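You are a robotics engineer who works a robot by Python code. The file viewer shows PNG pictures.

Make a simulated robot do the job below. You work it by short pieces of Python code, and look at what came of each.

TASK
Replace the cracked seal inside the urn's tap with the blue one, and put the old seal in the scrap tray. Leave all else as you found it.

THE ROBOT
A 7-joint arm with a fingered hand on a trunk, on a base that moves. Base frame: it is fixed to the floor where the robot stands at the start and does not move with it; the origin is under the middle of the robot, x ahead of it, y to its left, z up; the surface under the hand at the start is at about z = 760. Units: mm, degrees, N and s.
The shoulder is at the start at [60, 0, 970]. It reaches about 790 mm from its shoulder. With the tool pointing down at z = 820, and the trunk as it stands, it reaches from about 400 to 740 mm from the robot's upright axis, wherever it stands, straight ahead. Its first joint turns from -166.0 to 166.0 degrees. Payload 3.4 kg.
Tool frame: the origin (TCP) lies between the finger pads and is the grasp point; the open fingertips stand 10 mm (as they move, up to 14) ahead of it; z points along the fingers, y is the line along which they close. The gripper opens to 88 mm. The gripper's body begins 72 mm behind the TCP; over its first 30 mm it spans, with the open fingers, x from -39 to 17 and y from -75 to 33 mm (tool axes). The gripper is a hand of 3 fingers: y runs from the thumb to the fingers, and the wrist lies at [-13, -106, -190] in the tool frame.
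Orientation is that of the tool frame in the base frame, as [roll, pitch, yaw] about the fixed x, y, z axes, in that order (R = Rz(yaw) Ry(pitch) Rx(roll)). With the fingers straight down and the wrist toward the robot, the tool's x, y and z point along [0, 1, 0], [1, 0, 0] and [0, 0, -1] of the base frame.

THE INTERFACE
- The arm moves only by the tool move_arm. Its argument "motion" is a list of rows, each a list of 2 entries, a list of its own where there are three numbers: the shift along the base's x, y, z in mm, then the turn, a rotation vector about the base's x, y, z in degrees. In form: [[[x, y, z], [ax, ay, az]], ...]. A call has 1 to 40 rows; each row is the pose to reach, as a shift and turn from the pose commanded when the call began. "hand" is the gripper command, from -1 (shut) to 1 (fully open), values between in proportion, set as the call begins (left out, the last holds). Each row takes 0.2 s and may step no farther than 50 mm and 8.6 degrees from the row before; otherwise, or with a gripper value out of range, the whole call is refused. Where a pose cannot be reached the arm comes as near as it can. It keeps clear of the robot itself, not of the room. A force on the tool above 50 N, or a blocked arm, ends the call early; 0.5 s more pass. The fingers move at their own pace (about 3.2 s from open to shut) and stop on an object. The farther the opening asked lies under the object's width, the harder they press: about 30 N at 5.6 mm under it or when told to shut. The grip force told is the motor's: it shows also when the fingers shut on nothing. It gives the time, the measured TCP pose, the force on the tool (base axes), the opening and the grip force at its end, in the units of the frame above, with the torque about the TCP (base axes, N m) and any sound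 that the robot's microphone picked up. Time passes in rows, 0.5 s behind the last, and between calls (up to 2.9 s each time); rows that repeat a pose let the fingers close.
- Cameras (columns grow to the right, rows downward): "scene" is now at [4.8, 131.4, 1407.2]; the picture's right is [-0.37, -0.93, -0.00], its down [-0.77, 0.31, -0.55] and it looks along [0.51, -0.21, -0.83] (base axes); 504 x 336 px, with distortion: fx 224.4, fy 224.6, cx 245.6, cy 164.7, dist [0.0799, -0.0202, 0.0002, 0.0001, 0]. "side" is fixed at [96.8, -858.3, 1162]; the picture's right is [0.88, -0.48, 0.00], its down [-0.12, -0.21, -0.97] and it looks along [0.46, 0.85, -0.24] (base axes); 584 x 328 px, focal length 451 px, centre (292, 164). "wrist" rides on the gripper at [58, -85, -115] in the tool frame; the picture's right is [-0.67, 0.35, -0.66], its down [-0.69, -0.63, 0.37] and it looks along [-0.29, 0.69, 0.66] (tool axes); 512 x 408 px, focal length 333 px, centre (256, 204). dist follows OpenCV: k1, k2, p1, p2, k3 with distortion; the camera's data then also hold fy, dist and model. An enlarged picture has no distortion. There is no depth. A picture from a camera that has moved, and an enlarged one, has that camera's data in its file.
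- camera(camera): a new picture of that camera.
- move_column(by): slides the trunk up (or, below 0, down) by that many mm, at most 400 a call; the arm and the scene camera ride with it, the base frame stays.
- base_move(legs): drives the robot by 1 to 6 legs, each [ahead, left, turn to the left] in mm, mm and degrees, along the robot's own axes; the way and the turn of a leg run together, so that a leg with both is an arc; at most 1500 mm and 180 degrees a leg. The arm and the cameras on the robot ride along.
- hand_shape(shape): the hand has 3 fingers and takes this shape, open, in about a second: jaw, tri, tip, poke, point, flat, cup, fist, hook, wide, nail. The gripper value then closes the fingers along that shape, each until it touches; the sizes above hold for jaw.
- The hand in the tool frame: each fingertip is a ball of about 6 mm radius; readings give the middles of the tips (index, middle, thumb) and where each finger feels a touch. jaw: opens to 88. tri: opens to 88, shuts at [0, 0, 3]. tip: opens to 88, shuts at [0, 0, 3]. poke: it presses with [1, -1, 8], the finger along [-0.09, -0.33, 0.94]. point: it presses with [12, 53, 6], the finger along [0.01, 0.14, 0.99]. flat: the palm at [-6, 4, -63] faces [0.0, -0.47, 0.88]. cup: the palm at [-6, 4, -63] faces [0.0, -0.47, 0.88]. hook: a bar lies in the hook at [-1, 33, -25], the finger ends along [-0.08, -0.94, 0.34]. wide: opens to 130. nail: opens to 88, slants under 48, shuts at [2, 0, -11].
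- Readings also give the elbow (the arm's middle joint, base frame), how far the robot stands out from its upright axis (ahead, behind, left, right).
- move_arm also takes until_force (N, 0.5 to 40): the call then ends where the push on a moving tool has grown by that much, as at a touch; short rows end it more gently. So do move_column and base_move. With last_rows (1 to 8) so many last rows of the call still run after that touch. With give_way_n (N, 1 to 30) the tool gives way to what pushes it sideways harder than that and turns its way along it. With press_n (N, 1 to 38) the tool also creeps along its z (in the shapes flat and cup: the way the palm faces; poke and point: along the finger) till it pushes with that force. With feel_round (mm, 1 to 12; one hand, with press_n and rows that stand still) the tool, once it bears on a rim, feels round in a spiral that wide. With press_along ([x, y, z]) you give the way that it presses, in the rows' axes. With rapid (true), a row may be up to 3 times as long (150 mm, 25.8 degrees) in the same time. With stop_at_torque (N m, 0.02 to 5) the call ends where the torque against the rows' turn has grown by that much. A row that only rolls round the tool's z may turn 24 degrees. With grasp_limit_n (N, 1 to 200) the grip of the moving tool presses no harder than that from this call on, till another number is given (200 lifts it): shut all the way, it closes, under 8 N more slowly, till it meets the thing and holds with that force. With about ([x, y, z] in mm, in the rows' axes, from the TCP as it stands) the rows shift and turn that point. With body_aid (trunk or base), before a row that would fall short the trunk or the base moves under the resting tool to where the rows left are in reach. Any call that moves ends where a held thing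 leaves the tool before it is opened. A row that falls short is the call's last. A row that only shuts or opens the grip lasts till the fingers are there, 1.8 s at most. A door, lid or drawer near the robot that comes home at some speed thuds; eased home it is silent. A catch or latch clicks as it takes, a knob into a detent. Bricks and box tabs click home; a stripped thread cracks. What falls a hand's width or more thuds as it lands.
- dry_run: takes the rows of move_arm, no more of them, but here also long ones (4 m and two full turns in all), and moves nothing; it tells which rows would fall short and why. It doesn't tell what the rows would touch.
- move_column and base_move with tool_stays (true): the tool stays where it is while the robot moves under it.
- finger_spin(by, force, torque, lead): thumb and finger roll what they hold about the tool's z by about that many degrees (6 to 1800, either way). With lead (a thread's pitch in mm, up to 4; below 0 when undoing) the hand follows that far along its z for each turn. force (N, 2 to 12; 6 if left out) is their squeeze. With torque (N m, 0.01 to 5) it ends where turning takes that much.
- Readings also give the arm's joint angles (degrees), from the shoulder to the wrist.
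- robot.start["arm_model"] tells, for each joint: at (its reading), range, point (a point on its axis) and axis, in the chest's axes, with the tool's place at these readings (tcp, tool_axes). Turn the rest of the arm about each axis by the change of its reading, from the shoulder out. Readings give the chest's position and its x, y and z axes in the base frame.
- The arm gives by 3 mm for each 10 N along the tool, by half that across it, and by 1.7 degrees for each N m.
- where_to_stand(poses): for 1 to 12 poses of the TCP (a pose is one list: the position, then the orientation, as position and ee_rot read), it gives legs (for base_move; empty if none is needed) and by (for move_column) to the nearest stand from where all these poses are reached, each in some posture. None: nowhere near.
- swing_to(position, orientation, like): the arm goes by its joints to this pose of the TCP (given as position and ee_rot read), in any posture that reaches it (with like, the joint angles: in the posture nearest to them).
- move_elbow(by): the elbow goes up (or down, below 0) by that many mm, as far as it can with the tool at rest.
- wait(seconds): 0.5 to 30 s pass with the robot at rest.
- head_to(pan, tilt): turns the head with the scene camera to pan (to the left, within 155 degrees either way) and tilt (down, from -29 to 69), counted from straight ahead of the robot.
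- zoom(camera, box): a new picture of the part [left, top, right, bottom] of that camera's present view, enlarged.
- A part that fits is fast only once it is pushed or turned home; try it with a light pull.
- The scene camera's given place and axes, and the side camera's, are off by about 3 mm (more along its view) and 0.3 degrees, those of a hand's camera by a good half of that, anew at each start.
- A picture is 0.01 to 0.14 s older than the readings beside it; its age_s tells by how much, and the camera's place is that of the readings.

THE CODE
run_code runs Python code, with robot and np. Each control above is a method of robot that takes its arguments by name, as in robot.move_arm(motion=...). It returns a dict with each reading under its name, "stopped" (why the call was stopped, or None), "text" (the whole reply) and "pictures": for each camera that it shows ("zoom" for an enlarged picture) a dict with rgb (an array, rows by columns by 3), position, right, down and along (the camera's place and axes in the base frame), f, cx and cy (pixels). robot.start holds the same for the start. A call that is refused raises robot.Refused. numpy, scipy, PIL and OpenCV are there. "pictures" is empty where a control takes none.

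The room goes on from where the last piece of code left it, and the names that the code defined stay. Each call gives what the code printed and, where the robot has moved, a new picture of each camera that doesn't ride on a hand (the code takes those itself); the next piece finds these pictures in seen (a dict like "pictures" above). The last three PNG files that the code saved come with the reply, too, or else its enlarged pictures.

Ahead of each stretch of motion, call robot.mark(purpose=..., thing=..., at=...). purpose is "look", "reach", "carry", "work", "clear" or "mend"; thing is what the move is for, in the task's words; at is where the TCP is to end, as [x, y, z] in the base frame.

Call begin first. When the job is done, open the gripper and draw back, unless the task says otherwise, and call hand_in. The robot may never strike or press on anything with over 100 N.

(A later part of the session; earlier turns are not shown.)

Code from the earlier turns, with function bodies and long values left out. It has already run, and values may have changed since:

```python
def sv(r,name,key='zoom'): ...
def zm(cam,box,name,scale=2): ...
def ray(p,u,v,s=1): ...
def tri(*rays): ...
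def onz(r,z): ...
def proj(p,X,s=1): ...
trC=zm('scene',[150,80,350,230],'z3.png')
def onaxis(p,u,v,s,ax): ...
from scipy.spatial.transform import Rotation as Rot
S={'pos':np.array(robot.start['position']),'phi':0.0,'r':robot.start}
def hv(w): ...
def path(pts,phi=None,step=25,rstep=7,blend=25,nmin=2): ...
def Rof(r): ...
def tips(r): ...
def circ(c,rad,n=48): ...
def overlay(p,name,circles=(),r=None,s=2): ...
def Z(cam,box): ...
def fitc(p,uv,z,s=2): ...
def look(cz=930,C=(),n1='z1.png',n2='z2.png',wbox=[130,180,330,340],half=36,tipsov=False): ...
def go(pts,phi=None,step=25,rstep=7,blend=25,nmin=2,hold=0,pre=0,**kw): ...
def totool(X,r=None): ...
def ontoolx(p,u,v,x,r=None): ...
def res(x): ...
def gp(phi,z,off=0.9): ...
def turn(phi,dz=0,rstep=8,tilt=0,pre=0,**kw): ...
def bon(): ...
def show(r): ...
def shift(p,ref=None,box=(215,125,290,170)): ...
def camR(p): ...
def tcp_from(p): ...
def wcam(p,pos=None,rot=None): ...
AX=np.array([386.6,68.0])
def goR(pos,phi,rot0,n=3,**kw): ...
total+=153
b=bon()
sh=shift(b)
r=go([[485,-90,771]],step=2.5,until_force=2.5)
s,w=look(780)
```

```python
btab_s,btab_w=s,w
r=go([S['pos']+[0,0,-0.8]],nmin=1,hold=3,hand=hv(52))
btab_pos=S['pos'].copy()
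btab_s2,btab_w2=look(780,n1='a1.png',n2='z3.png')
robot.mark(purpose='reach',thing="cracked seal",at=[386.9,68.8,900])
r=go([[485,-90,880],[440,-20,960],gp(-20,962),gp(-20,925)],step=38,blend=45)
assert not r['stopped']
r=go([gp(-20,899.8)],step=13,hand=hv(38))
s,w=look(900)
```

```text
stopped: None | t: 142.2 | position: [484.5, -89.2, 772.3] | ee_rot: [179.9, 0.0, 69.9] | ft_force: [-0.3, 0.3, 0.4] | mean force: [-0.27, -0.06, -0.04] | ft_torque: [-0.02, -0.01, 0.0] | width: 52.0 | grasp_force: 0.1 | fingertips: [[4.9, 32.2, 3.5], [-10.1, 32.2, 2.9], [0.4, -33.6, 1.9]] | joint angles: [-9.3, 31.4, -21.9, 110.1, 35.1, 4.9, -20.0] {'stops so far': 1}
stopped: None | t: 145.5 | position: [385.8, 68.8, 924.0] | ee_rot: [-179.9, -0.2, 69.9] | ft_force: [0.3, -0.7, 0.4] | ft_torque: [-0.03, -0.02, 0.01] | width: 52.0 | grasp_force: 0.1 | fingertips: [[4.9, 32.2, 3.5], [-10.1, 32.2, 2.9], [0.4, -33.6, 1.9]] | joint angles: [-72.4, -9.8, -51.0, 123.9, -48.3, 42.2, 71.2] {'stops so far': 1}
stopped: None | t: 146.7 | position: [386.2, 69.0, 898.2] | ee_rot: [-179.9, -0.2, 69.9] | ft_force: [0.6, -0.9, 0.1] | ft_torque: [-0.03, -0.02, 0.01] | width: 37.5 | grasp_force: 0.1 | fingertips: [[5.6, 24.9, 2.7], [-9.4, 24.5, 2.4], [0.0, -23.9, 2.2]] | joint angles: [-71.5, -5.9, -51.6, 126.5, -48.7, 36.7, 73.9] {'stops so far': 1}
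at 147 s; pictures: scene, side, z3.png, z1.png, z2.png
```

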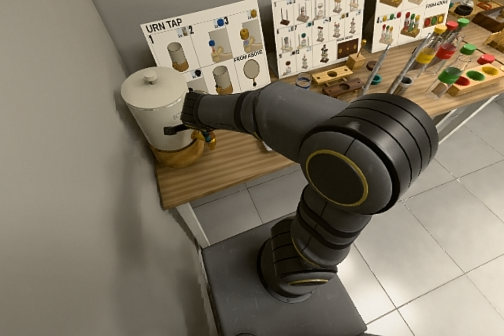

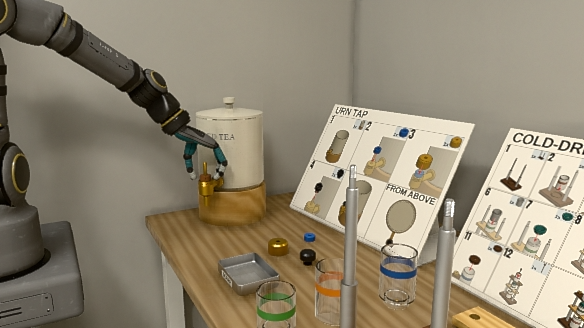

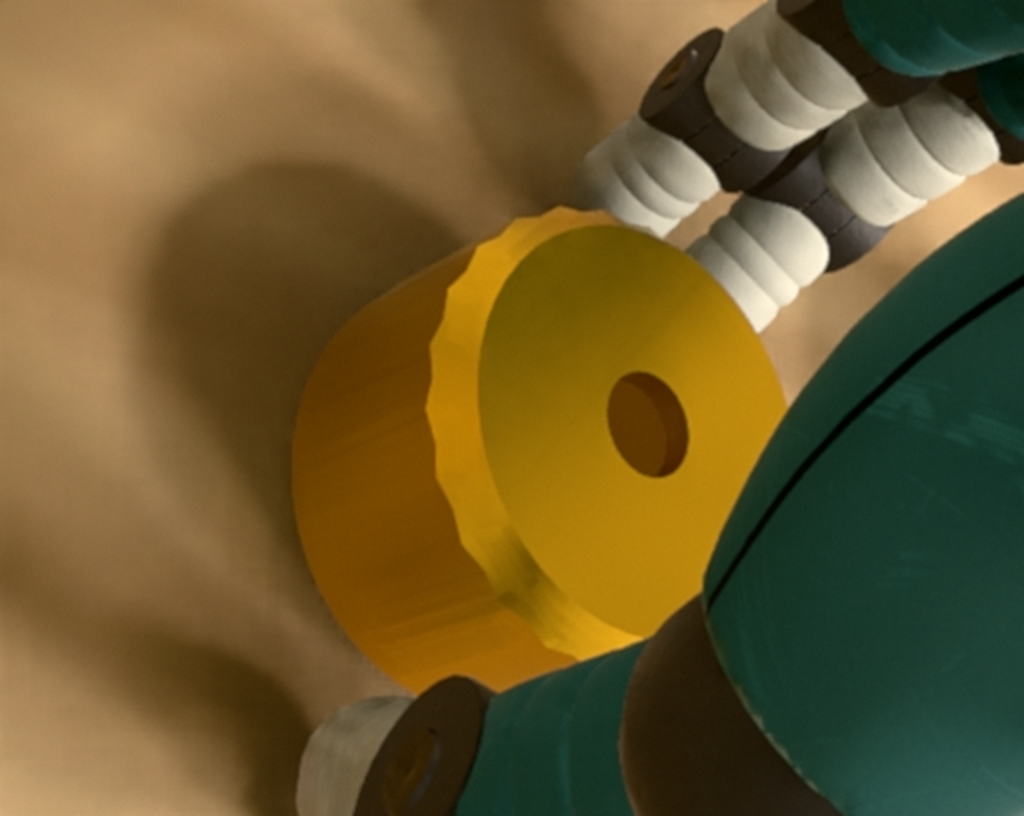

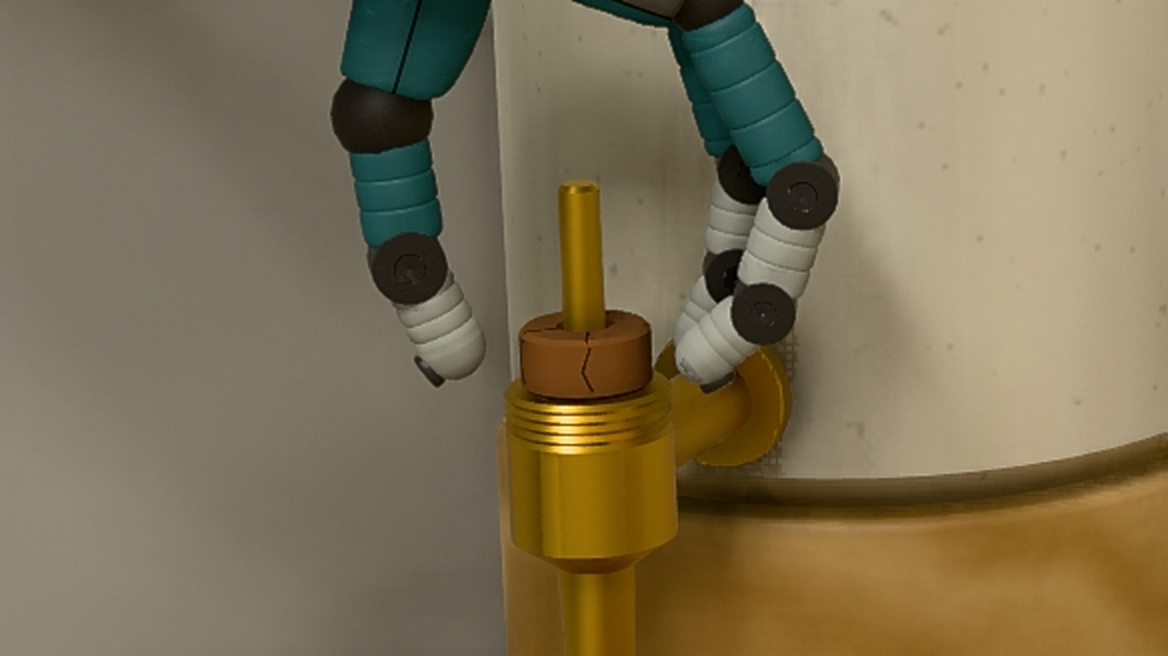

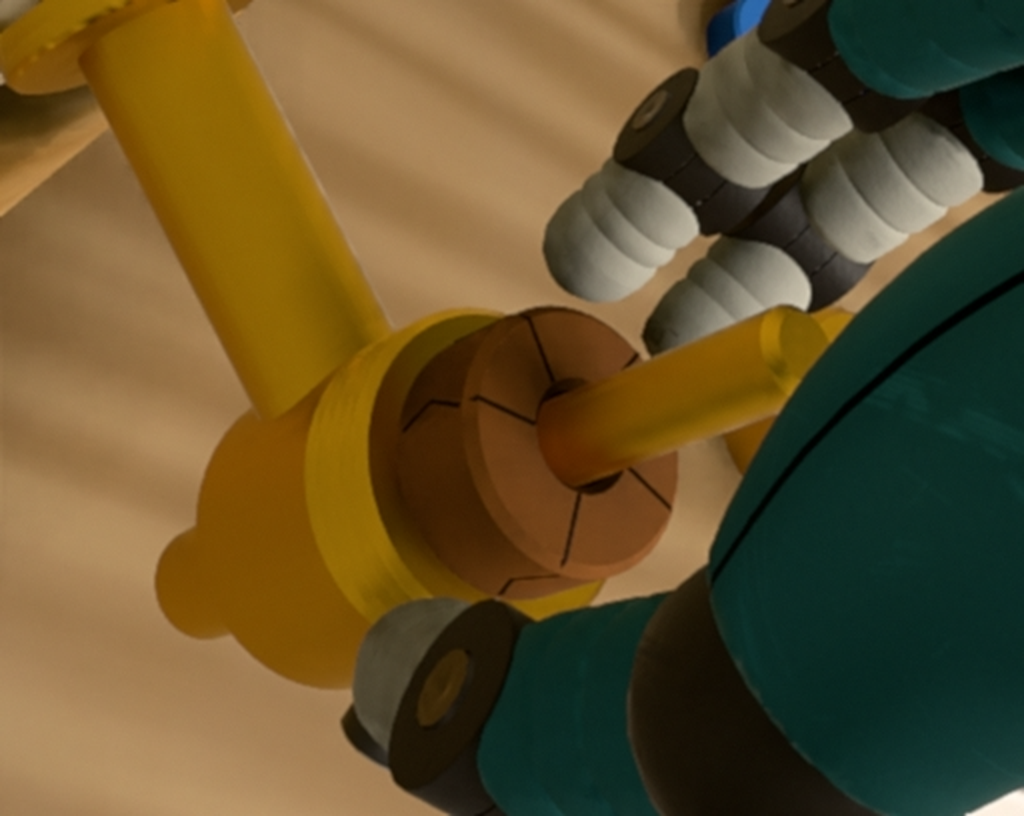

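```python
S['pos']=S['pos']+[-0.6,0.4,-1.3]; btab_pos=btab_pos+[-0.6,0.4,-1.3]
r=go([S['pos']+[0.3,-0.2,0.3]],nmin=1,hold=5,hand=-1,grasp_limit_n=15)
seal_s,seal_w=look(900,n1='a1.png',n2='z3.png'); seal_pos=S['pos'].copy()
robot.mark(purpose='carry',thing="cracked seal",at=[385,-167,773])
r=go([S['pos']+[0,0,50]],step=7,until_force=16)
s,w=look(925)
```

```text
stopped: None | t: 149.0 | position: [386.4, 69.3, 899.4] | ee_rot: [-179.9, -0.2, 69.9] | ft_force: [2.6, -0.1, 0.4] | mean force: [1.92, -0.19, -0.04] | ft_torque: [0.0, -0.01, -0.01] | width: 17.3 | grasp_force: 14.8 | fingertips: [[5.5, 15.4, 3.4], [-9.5, 13.7, 2.7], [1.0, -14.9, 2.1]] | touch: [[4.2, 11.9, 4.2], [-6.9, 11.0, 3.3], [0.8, -10.9, 2.4]] | joint angles: [-71.5, -5.8, -51.6, 126.5, -48.7, 36.6, 73.9] {'stops so far': 1}
stopped: None | t: 151.9 | position: [384.2, 70.2, 949.7] | ee_rot: [-179.9, -0.2, 69.9] | ft_force: [0.0, -0.5, -0.8] | ft_torque: [-0.03, 0.02, -0.01] | width: 17.9 | grasp_force: 11.1 | fingertips: [[5.0, 13.7, 3.3], [-9.4, 13.5, 2.9], [0.4, -17.4, 1.9]] | touch: [[4.1, 11.6, 2.5], [-6.8, 10.1, 3.0], [0.4, -13.4, 1.4]] | joint angles: [-74.5, -13.4, -51.0, 121.0, -48.4, 47.9, 69.2] {'stops so far': 1}
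at 152 s; pictures: scene, side, z3.png, z1.png, z2.png
```

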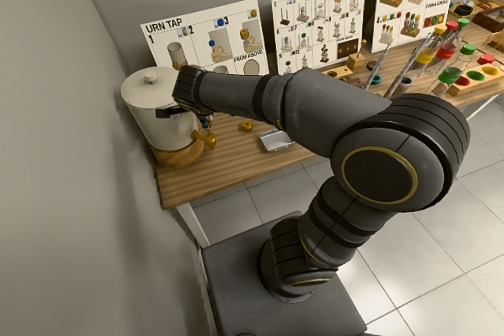

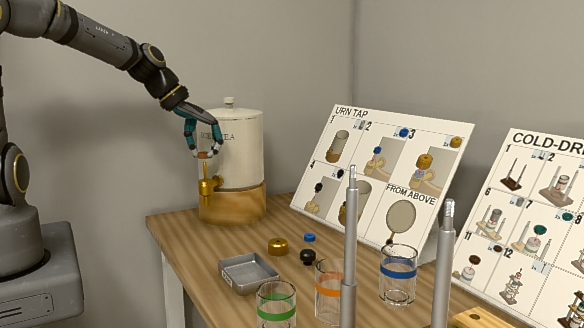

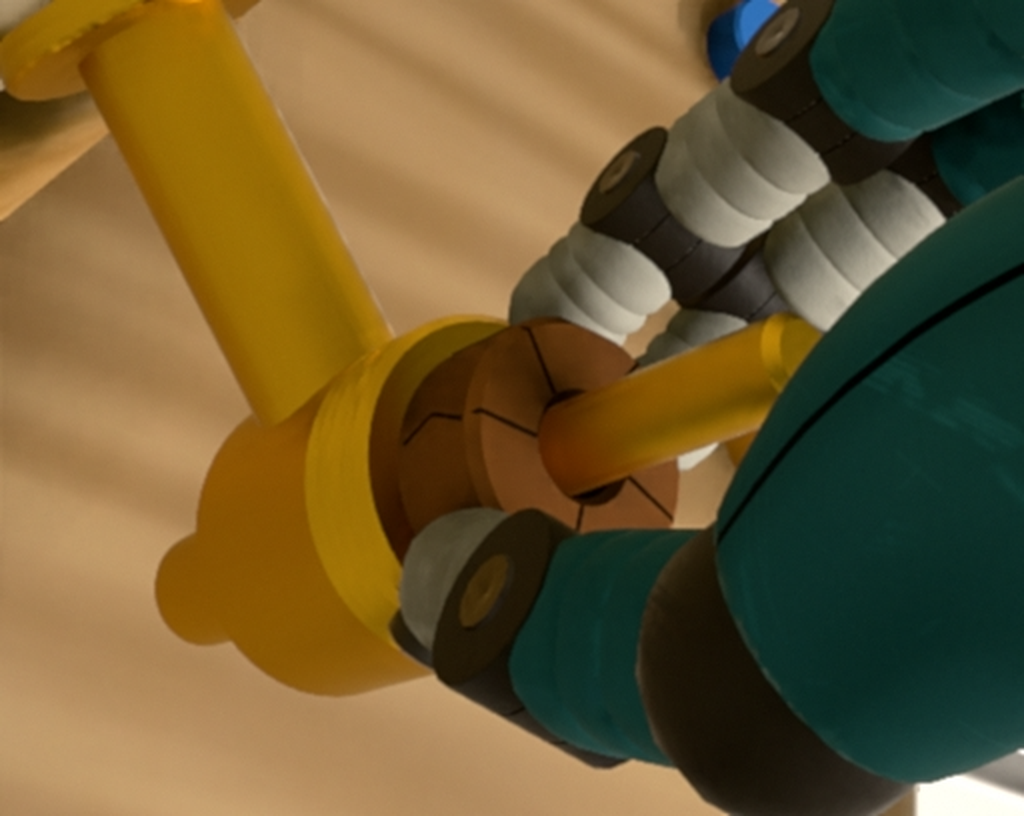

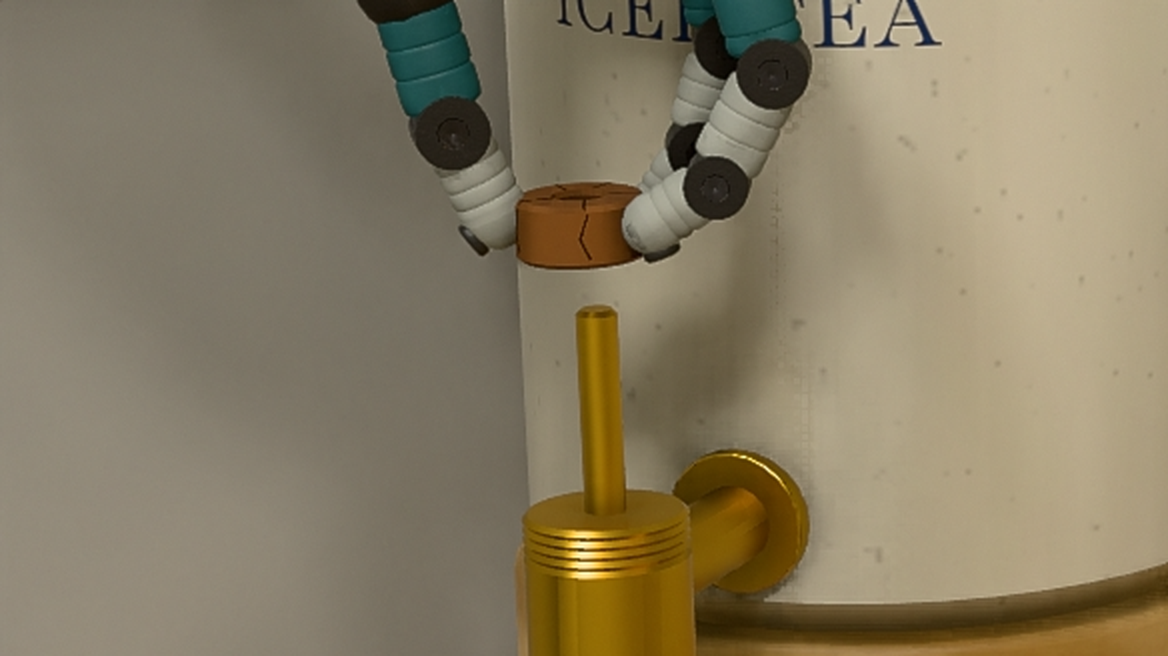

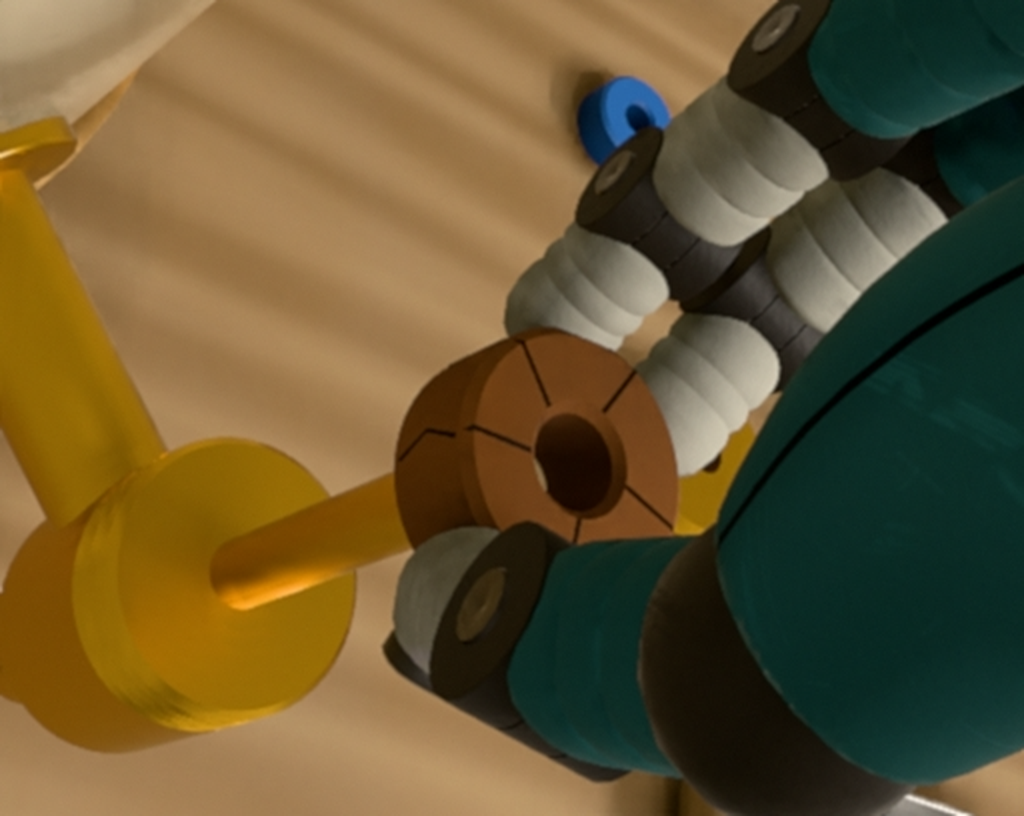

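```python
sup_s,sup_w,sup_pos=s,w,S['pos'].copy()
print('card',onz(ray(trC,280,183,2),761),onz(ray(trC,620,58,2),761))
print(robot.dry_run(motion=path([[385,-60,952],[385,-167,870],[385,-167,782]],-60,38,7,60))['text'])
r=go([[385,-60,952],[385,-167,870],[385,-167,800]],phi=-60,step=38,blend=60)
s,w=look(785,half=45,wbox=[60,120,380,400])
```

```text
card [656.03  65.57 761.  ] [ 694.26 -286.74  761.  ]
every row is in reach
fingertips at the last pose, as now bent (base frame): [[396.0, -177.0, 779.0], [383.0, -184.0, 779.0], [376.0, -153.0, 780.0]]
stopped: None | t: 155.1 | position: [384.3, -168.4, 800.8] | ee_rot: [-179.7, 0.2, 30.2] | ft_force: [1.2, 0.5, 0.0] | ft_torque: [-0.01, -0.02, 0.01] | width: 17.6 | grasp_force: 10.6 | fingertips: [[5.0, 13.7, 3.3], [-8.9, 14.0, 2.7], [-0.6, -16.4, 1.5]] | touch: [[3.8, 10.7, 3.2], [-6.9, 9.8, 2.9], [-0.1, -12.0, 2.2]] | joint angles: [-38.3, 28.6, -58.2, 123.6, -11.2, 14.9, 59.0] {'stops so far': 1}
at 155 s; pictures: scene, side, z1.png, z2.png
```

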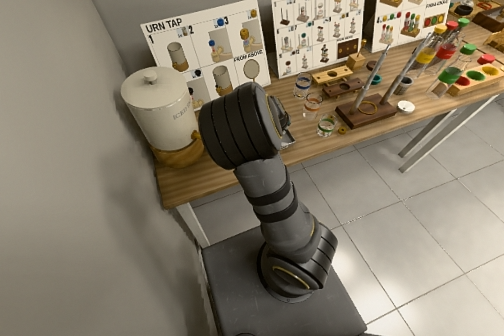

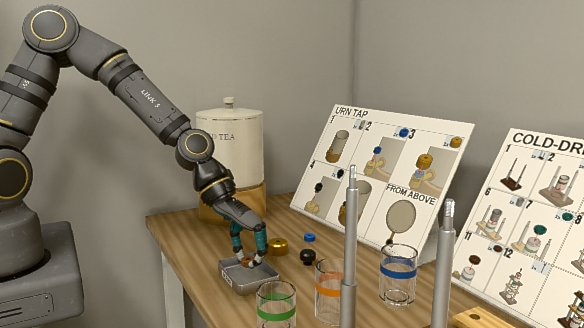

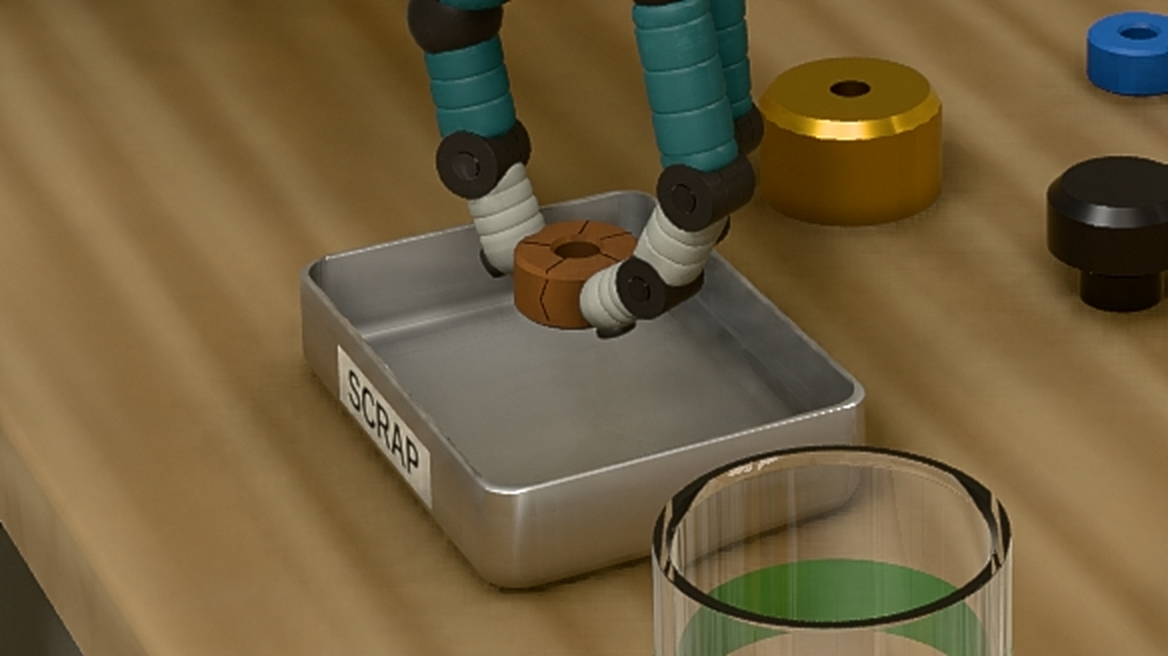

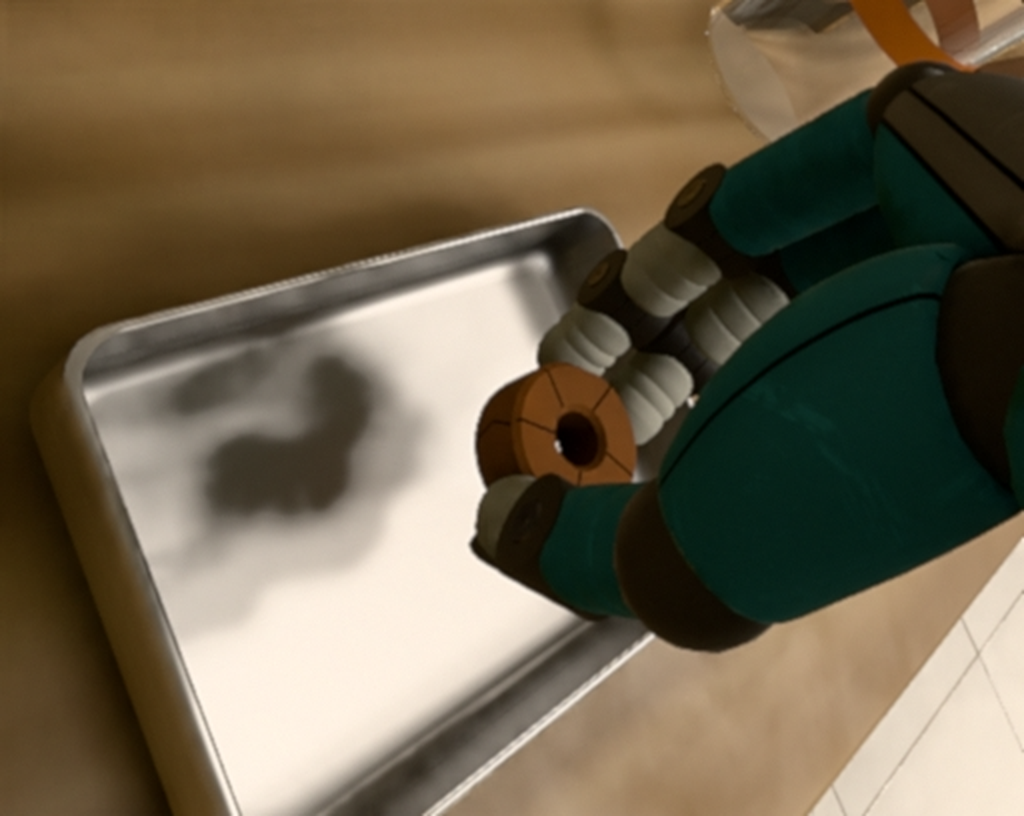

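```python
r=go([[384,-165,769]],step=5,until_force=3)
robot.mark(purpose='clear',thing="cracked seal",at=[384,-165,830])
r=go([S['pos']+[0,0,0.5]],nmin=1,hold=1,hand=hv(38))
robot.mark(purpose='reach',thing="blue seal",at=[571.6,-68,772])
r=go([[384,-165,845],[571.6,-68,845],[571.6,-68,795]],phi=-20,step=38,blend=40)
s,w=look(780)
```

```text
stopped: stopped in row 10: the force on the tool changed by as much as was asked; the commanded pose now lies on the row's line, as far along as the tool got | t: 157.5 | position: [383.8, -165.5, 774.0] | ee_rot: [-179.7, 0.2, 30.2] | ft_force: [0.0, 0.4, 1.4] | ft_torque: [-0.04, -0.03, 0.01] | width: 17.5 | grasp_force: 12.8 | fingertips: [[6.3, 13.3, 3.1], [-9.8, 12.9, 2.7], [-0.6, -16.4, 1.5]] | touch: [[4.5, 11.3, 3.2], [-6.9, 9.7, 2.6], [0.7, -11.5, 1.6]] | joint angles: [-35.8, 33.0, -54.7, 124.3, -9.1, 10.6, 60.2] {'stops so far': 1, 'stopped in row 10': "the force on the tool changed by as much as was asked; the commanded pose now lies on the row's line, as far along as the tool got"}
stopped: None | t: 159.1 | position: [383.5, -165.9, 773.8] | ee_rot: [-179.7, 0.2, 30.2] | ft_force: [0.1, 0.6, -0.1] | ft_torque: [-0.03, -0.01, 0.04] | width: 38.8 | grasp_force: 0.1 | fingertips: [[5.4, 26.0, 3.3], [-9.6, 25.0, 3.0], [-0.2, -26.7, 2.6]] | joint angles: [-35.7, 33.0, -54.7, 124.3, -9.1, 10.6, 60.1] {'stops so far': 1}
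stopped: None | t: 162.1 | position: [571.2, -69.2, 794.0] | ee_rot: [-179.9, -0.2, 69.8] | ft_force: [0.0, 0.2, -0.3] | ft_torque: [0.0, -0.02, -0.02] | width: 38.8 | grasp_force: 0.1 | fingertips: [[5.4, 26.0, 3.3], [-9.6, 25.0, 3.0], [-0.2, -26.7, 2.6]] | joint angles: [-6.0, 42.5, -15.9, 84.5, 1.1, 18.5, 16.9] {'stops so far': 1}
at 162 s; pictures: scene, side, z1.png, z2.png
```

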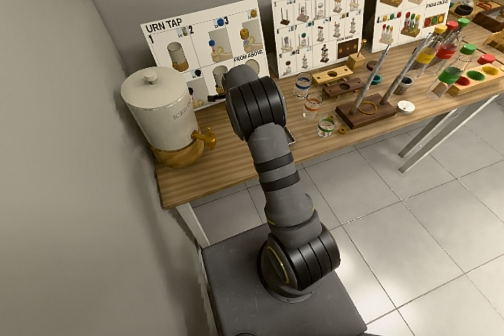

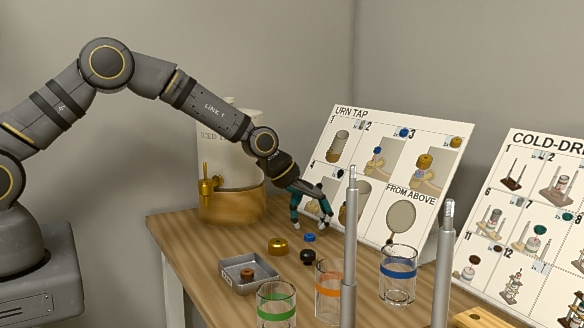

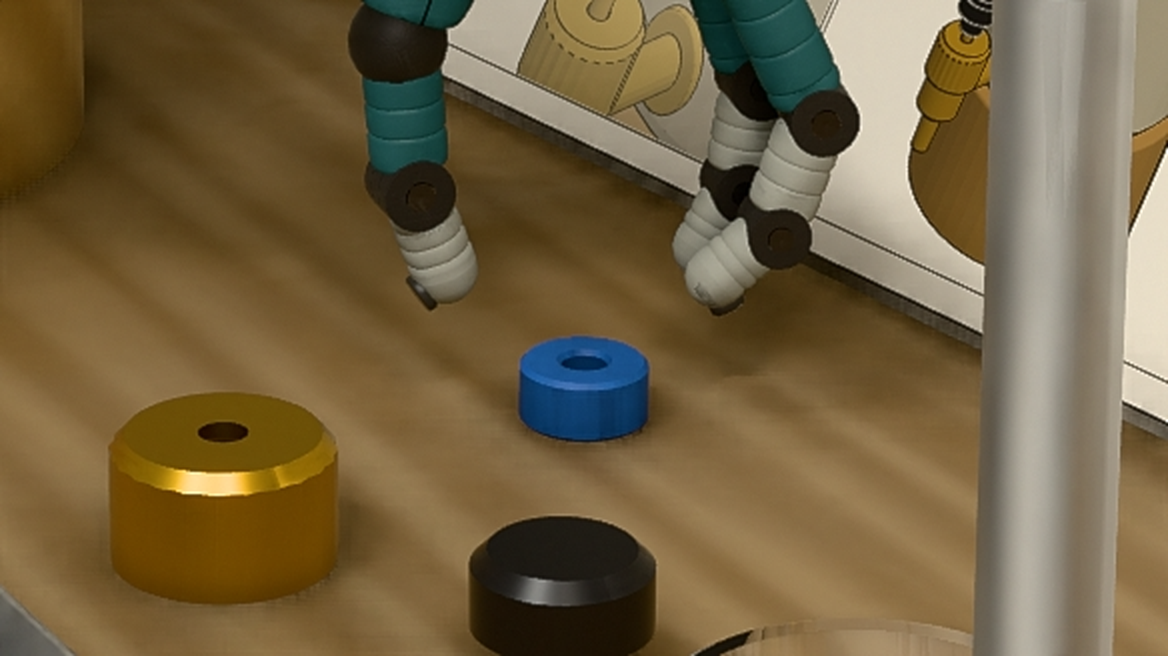

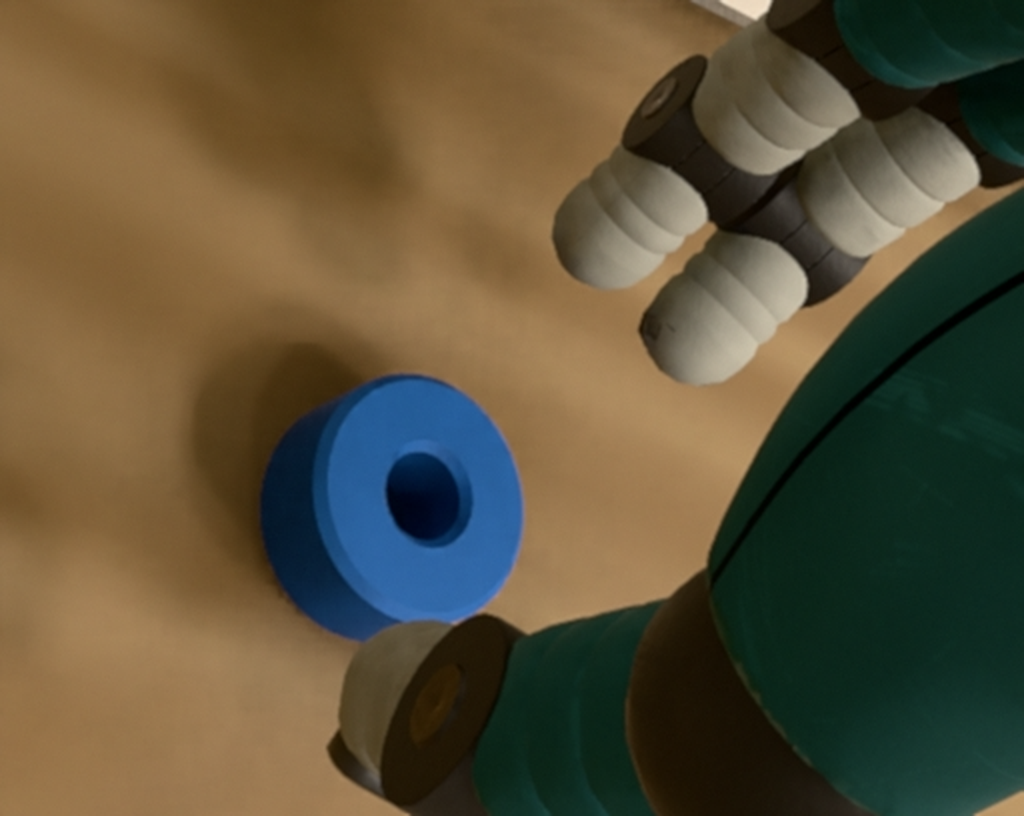

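```python
rot=[-179.9,-0.2,69.9]
for z in (772,773,774): print(z,fitc(wcam(w,None,rot),[(420,438),(473,500),(437,547),(384,485)],z), onz(ray(s,584,359,2),z))
print(tri(ray(wcam(w,None,rot),428,492,2),ray(s,584+2,359,2)))
print('old seal on stem',seal_pos,fitc(wcam(seal_w,seal_pos,rot),[(370,460),(400,360),(395,555),(480,316)],889))
print('up',sup_pos,fitc(wcam(sup_w,sup_pos,rot),[(118,560),(220,440),(354,590),(250,710)],889))
```

```text
772 (array([572.74, -68.79]), np.float64(5.35), array([ 0.06, -0.06,  0.06, -0.06])) [573.13 -66.03 772.  ]
773 (array([572.3 , -68.18]), np.float64(5.31), array([ 0.06, -0.06,  0.06, -0.06])) [571.91 -68.06 773.  ]
774 (array([571.87, -67.57]), np.float64(5.27), array([ 0.06, -0.06,  0.06, -0.06])) [570.69 -70.09 774.  ]
(array([572.31, -68.1 , 772.92]), [0.030304020251402962, 0.030304020251453952])
old seal on stem [386.61  69.05 898.8 ] (array([386.45,  67.79]), np.float64(15.44), array([ 0.04, -0.04, -0.02,  0.01]))
up [386.61  69.05 948.8 ] (array([386.93,  68.43]), np.float64(14.92), array([-0.12,  0.11, -0.11,  0.12]))
at 162 s; pictures: none, as the robot has not moved
```

```python
r=go([[573.6,-66.9,772.6]],step=11)
r=go([S['pos']],nmin=1,hold=3,hand=-1,grasp_limit_n=15)
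s,w=look(780,n1='a1.png',n2='z3.png')
assert 12<r['width']<24
robot.mark(purpose='carry',thing="blue seal",at=[388,69,900])
r=go([[573.6,-66.9,860],[470,-40,960],[388,69,962],[388,69,945]],step=34,blend=50)
s,w=look(932,half=24)
```

```text
stopped: None | t: 163.5 | position: [573.8, -66.7, 772.0] | ee_rot: [-179.9, -0.3, 69.8] | ft_force: [0.3, 0.4, 0.2] | ft_torque: [-0.02, 0.02, 0.01] | width: 38.8 | grasp_force: 0.0 | fingertips: [[5.4, 26.0, 3.3], [-9.6, 25.0, 3.0], [-0.2, -26.7, 2.6]] | joint angles: [-5.8, 45.6, -15.7, 83.9, 1.4, 16.1, 17.3] {'stops so far': 1}
stopped: None | t: 165.5 | position: [573.8, -66.3, 771.7] | ee_rot: [-179.9, -0.2, 69.8] | ft_force: [-0.2, 0.1, 0.2] | mean force: [0.07, 0.14, 0.04] | ft_torque: [0.0, 0.02, 0.02] | width: 18.3 | grasp_force: 10.6 | fingertips: [[5.3, 14.7, 3.0], [-8.9, 14.4, 2.4], [1.0, -15.4, 2.1]] | touch: [[3.3, 12.1, 2.9], [-6.4, 10.7, 2.8], [0.6, -11.7, 2.4]] | joint angles: [-5.9, 45.6, -15.7, 83.9, 1.4, 16.0, 17.4] {'stops so far': 1}
stopped: None | t: 170.0 | position: [387.9, 68.8, 943.8] | ee_rot: [-179.9, -0.3, 69.8] | ft_force: [0.6, -1.1, 0.2] | ft_torque: [0.01, 0.01, 0.02] | width: 17.4 | grasp_force: 10.5 | fingertips: [[5.3, 14.7, 3.0], [-8.9, 14.4, 4.1], [1.5, -15.6, 2.8]] | touch: [[3.7, 11.8, 2.9], [-7.5, 10.0, 2.8], [1.3, -12.1, 2.9]] | joint angles: [-30.2, -7.4, -11.6, 121.2, -36.6, 41.4, 61.3] {'stops so far': 1}
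at 170 s; pictures: scene, side, z3.png, z1.png, z2.png
```

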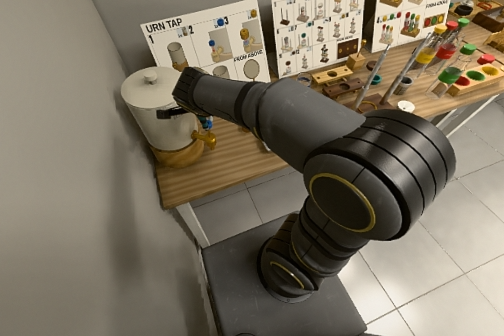

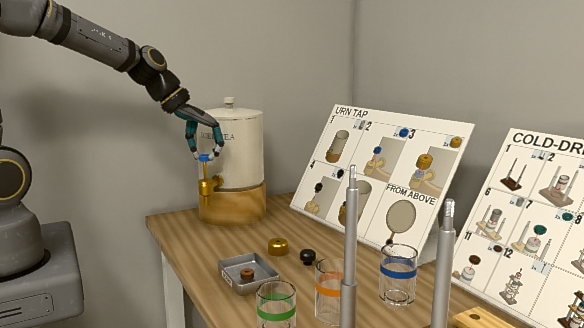

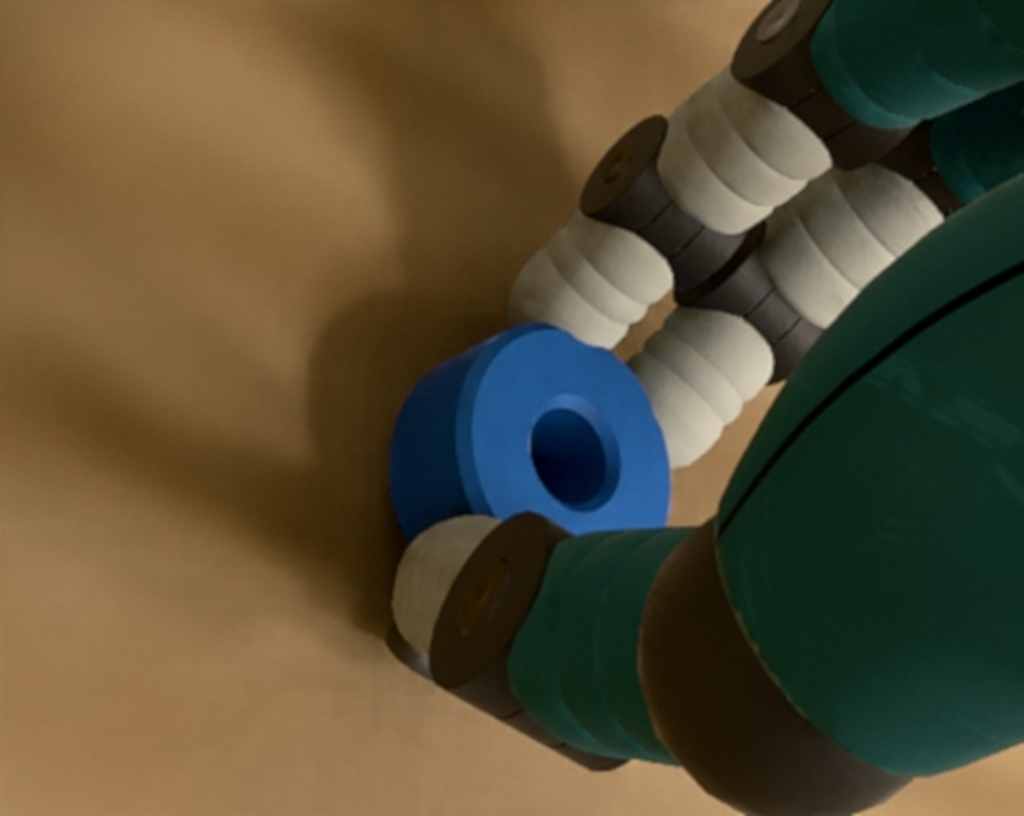

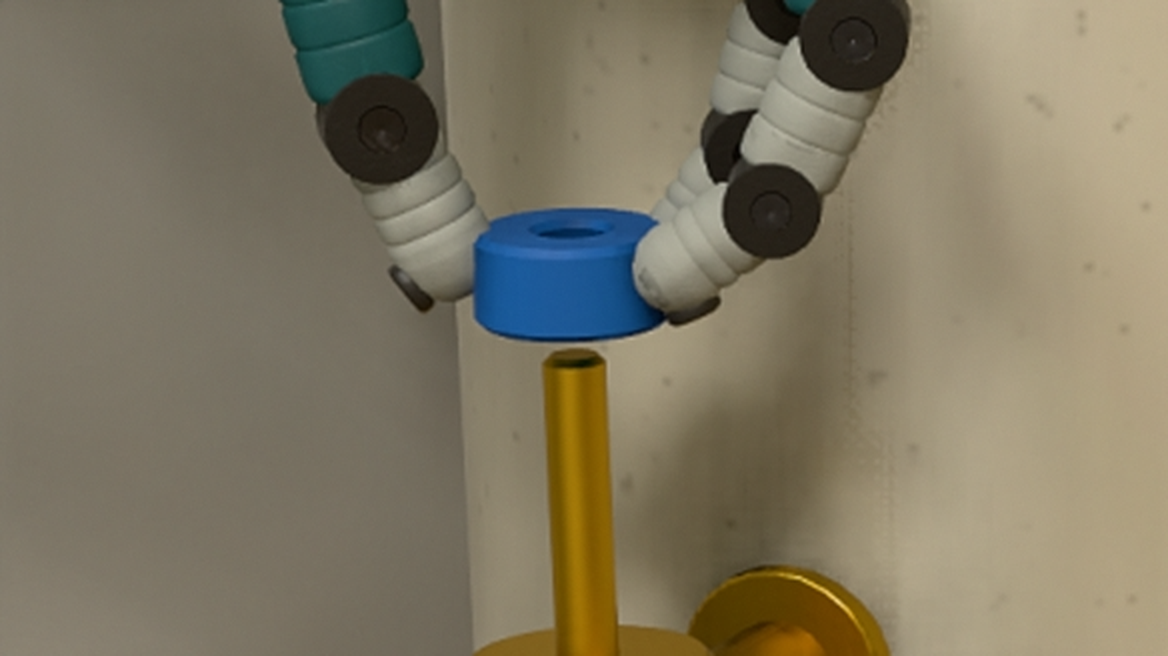

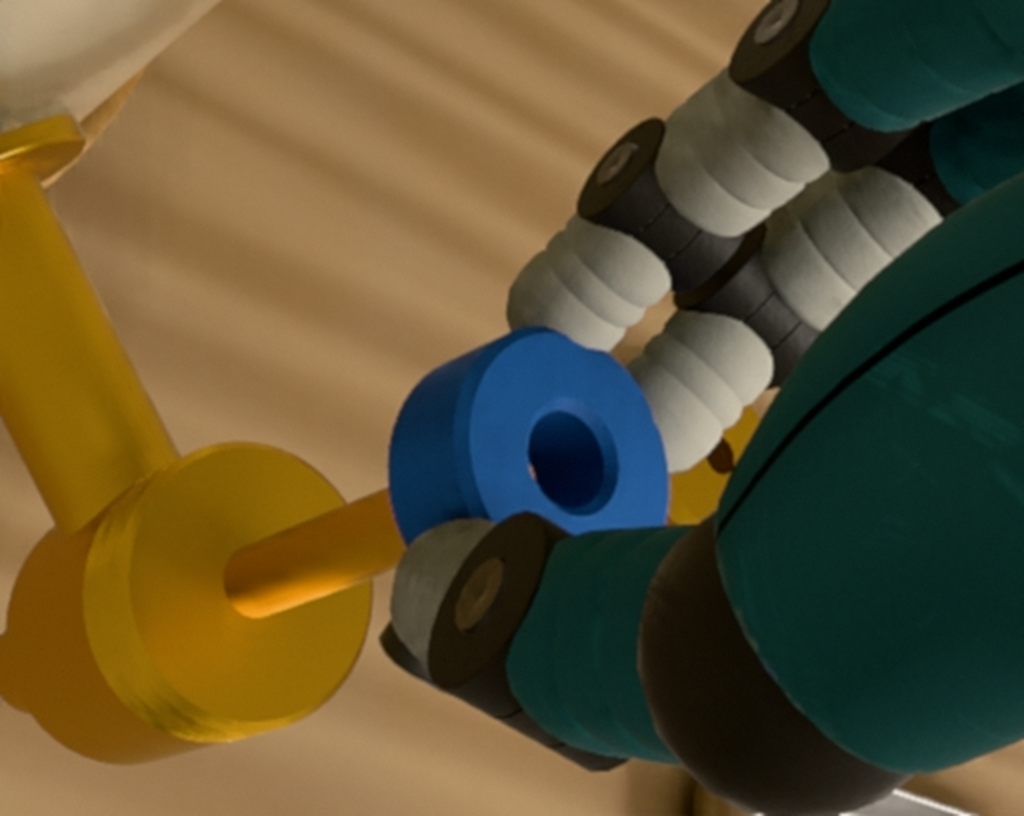

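```python
rot=[-179.9,-0.25,69.8]; wc=wcam(w,None,rot)
print('seal hole',tri(ray(wc,572,456,2),ray(s,572,227,2)))
print('stem base',tri(ray(wc,254,581,2),ray(sup_s,605,512,2)),'stem top side',onaxis(s,574,354,2,AX),'seal',onaxis(s,572,227,2,AX))
print(fitc(wc,[(240,442),(371,595),(270,720),(128,570)],889))
overlay(wc,'z1.png',[((386.6,68,889),14.8),((386.6,68,889),4),((386.6,68,910),4),((386.6,68,945.4),5.3),((386.6,68,934),12.4)])
```

```text
seal hole (array([386.92,  68.47, 945.34]), [0.023614509206799278, 0.023614509206911116])
stem base (array([386.28,  68.43, 888.64]), [0.23024065268217342, 0.2302406526822406]) stem top side (np.float64(-0.3660403538525813), np.float64(928.8887557187404)) seal (np.float64(0.14286866610078092), np.float64(945.4449813348645))
(array([386.86,  68.43]), np.float64(15.11), array([ 0.08, -0.09,  0.09, -0.09]))
at 170 s; pictures: z1.png
```

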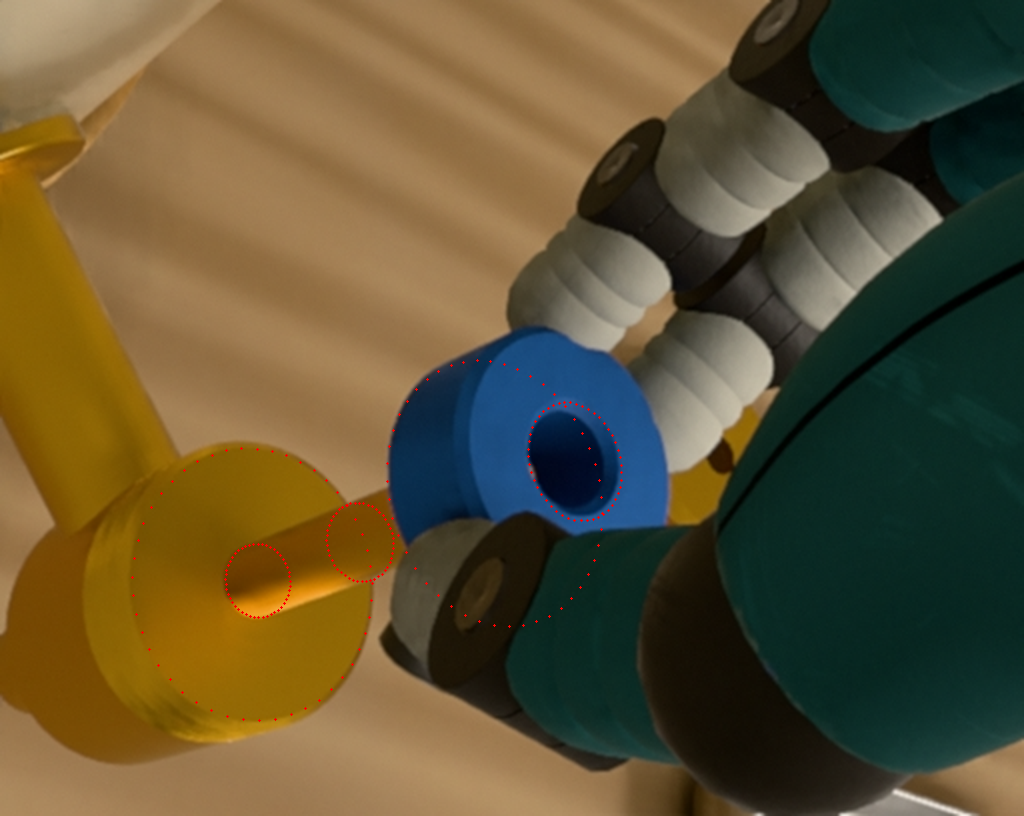

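```python
r=go([[387.55,68.9,942],[387.55,68.9,897]],step=5,blend=1,until_force=6)
S['pos'][:2]=[387.55,68.9]
s,w=look(905,half=24)
```

```text
stopped: None | t: 173.3 | position: [386.9, 68.5, 897.3] | ee_rot: [-180.0, -0.3, 69.8] | ft_force: [-0.9, 3.6, 4.2] | ft_torque: [0.03, -0.01, 0.01] | width: 18.6 | grasp_force: 14.9 | fingertips: [[4.3, 14.4, 1.8], [-9.6, 13.1, 2.3], [0.8, -16.6, 0.9]] | touch: [[3.9, 10.9, 2.1], [-8.2, 10.0, 2.9], [1.3, -11.7, 2.1]] | joint angles: [-28.8, -3.4, -10.8, 126.3, -42.7, 33.8, 69.5] {'stops so far': 1}
at 173 s; pictures: scene, side, z1.png, z2.png
```

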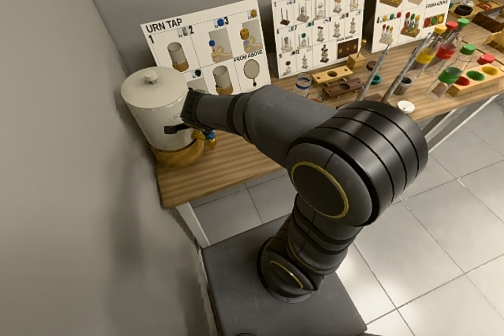

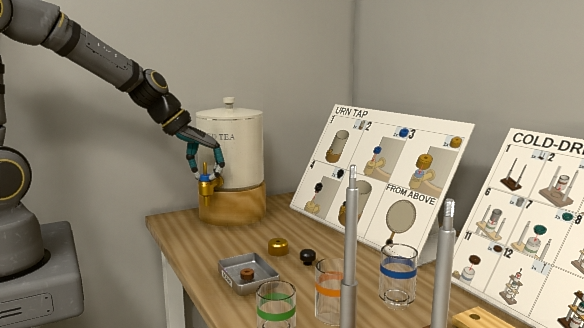

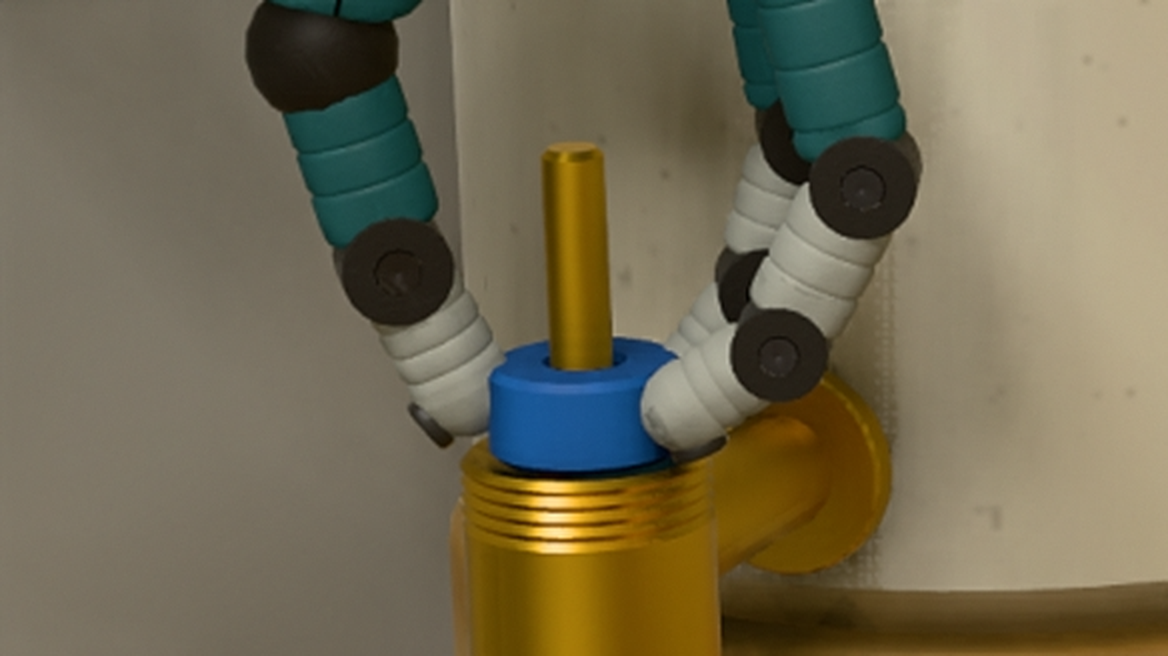

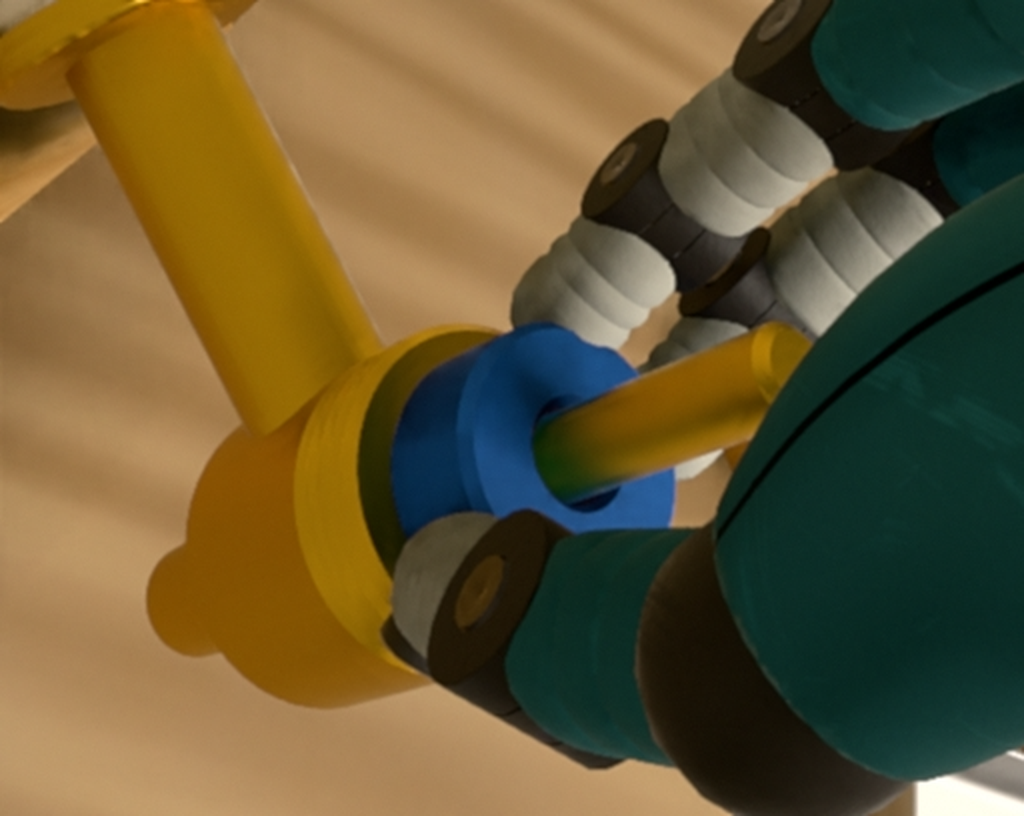

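```python
print(onaxis(s,585,360,2,AX))
robot.mark(purpose='clear',thing="blue seal",at=[387.5,68.9,960])
r=go([S['pos']+[0,0,1]],nmin=1,pre=1,hand=hv(53))
p=bon(); overlay(p,'z3.png',[((386.3,68,901.7),11.5),((386.3,68,890),12.4)])
wc=wcam(btab_w2,btab_pos,[179.9,0,69.9])
B,e=tri(ray(wc,648,424,2),ray(btab_s,578+2,303,2)); print('bonnet top',B,e,btab_pos)
```

```text
(np.float64(-0.03887418918510959), np.float64(900.8122008900458))
stopped: None | t: 176.1 | position: [388.0, 67.6, 898.6] | ee_rot: [-179.9, -0.3, 69.8] | ft_force: [-0.3, -0.1, -0.2] | ft_torque: [0.03, 0.02, 0.01] | width: 54.6 | grasp_force: 0.1 | fingertips: [[5.1, 33.5, 3.0], [-9.1, 32.1, 2.8], [0.1, -33.8, 2.9]] | joint angles: [-28.8, -3.3, -10.8, 126.2, -42.6, 33.8, 69.3] {'stops so far': 1}
bonnet top [483.46 -89.28 784.75] [0.5559018962788495, 0.5559018962790018] [484.4 -89.6 772.7]
at 176 s; pictures: scene, side, z1.png, z3.png
```

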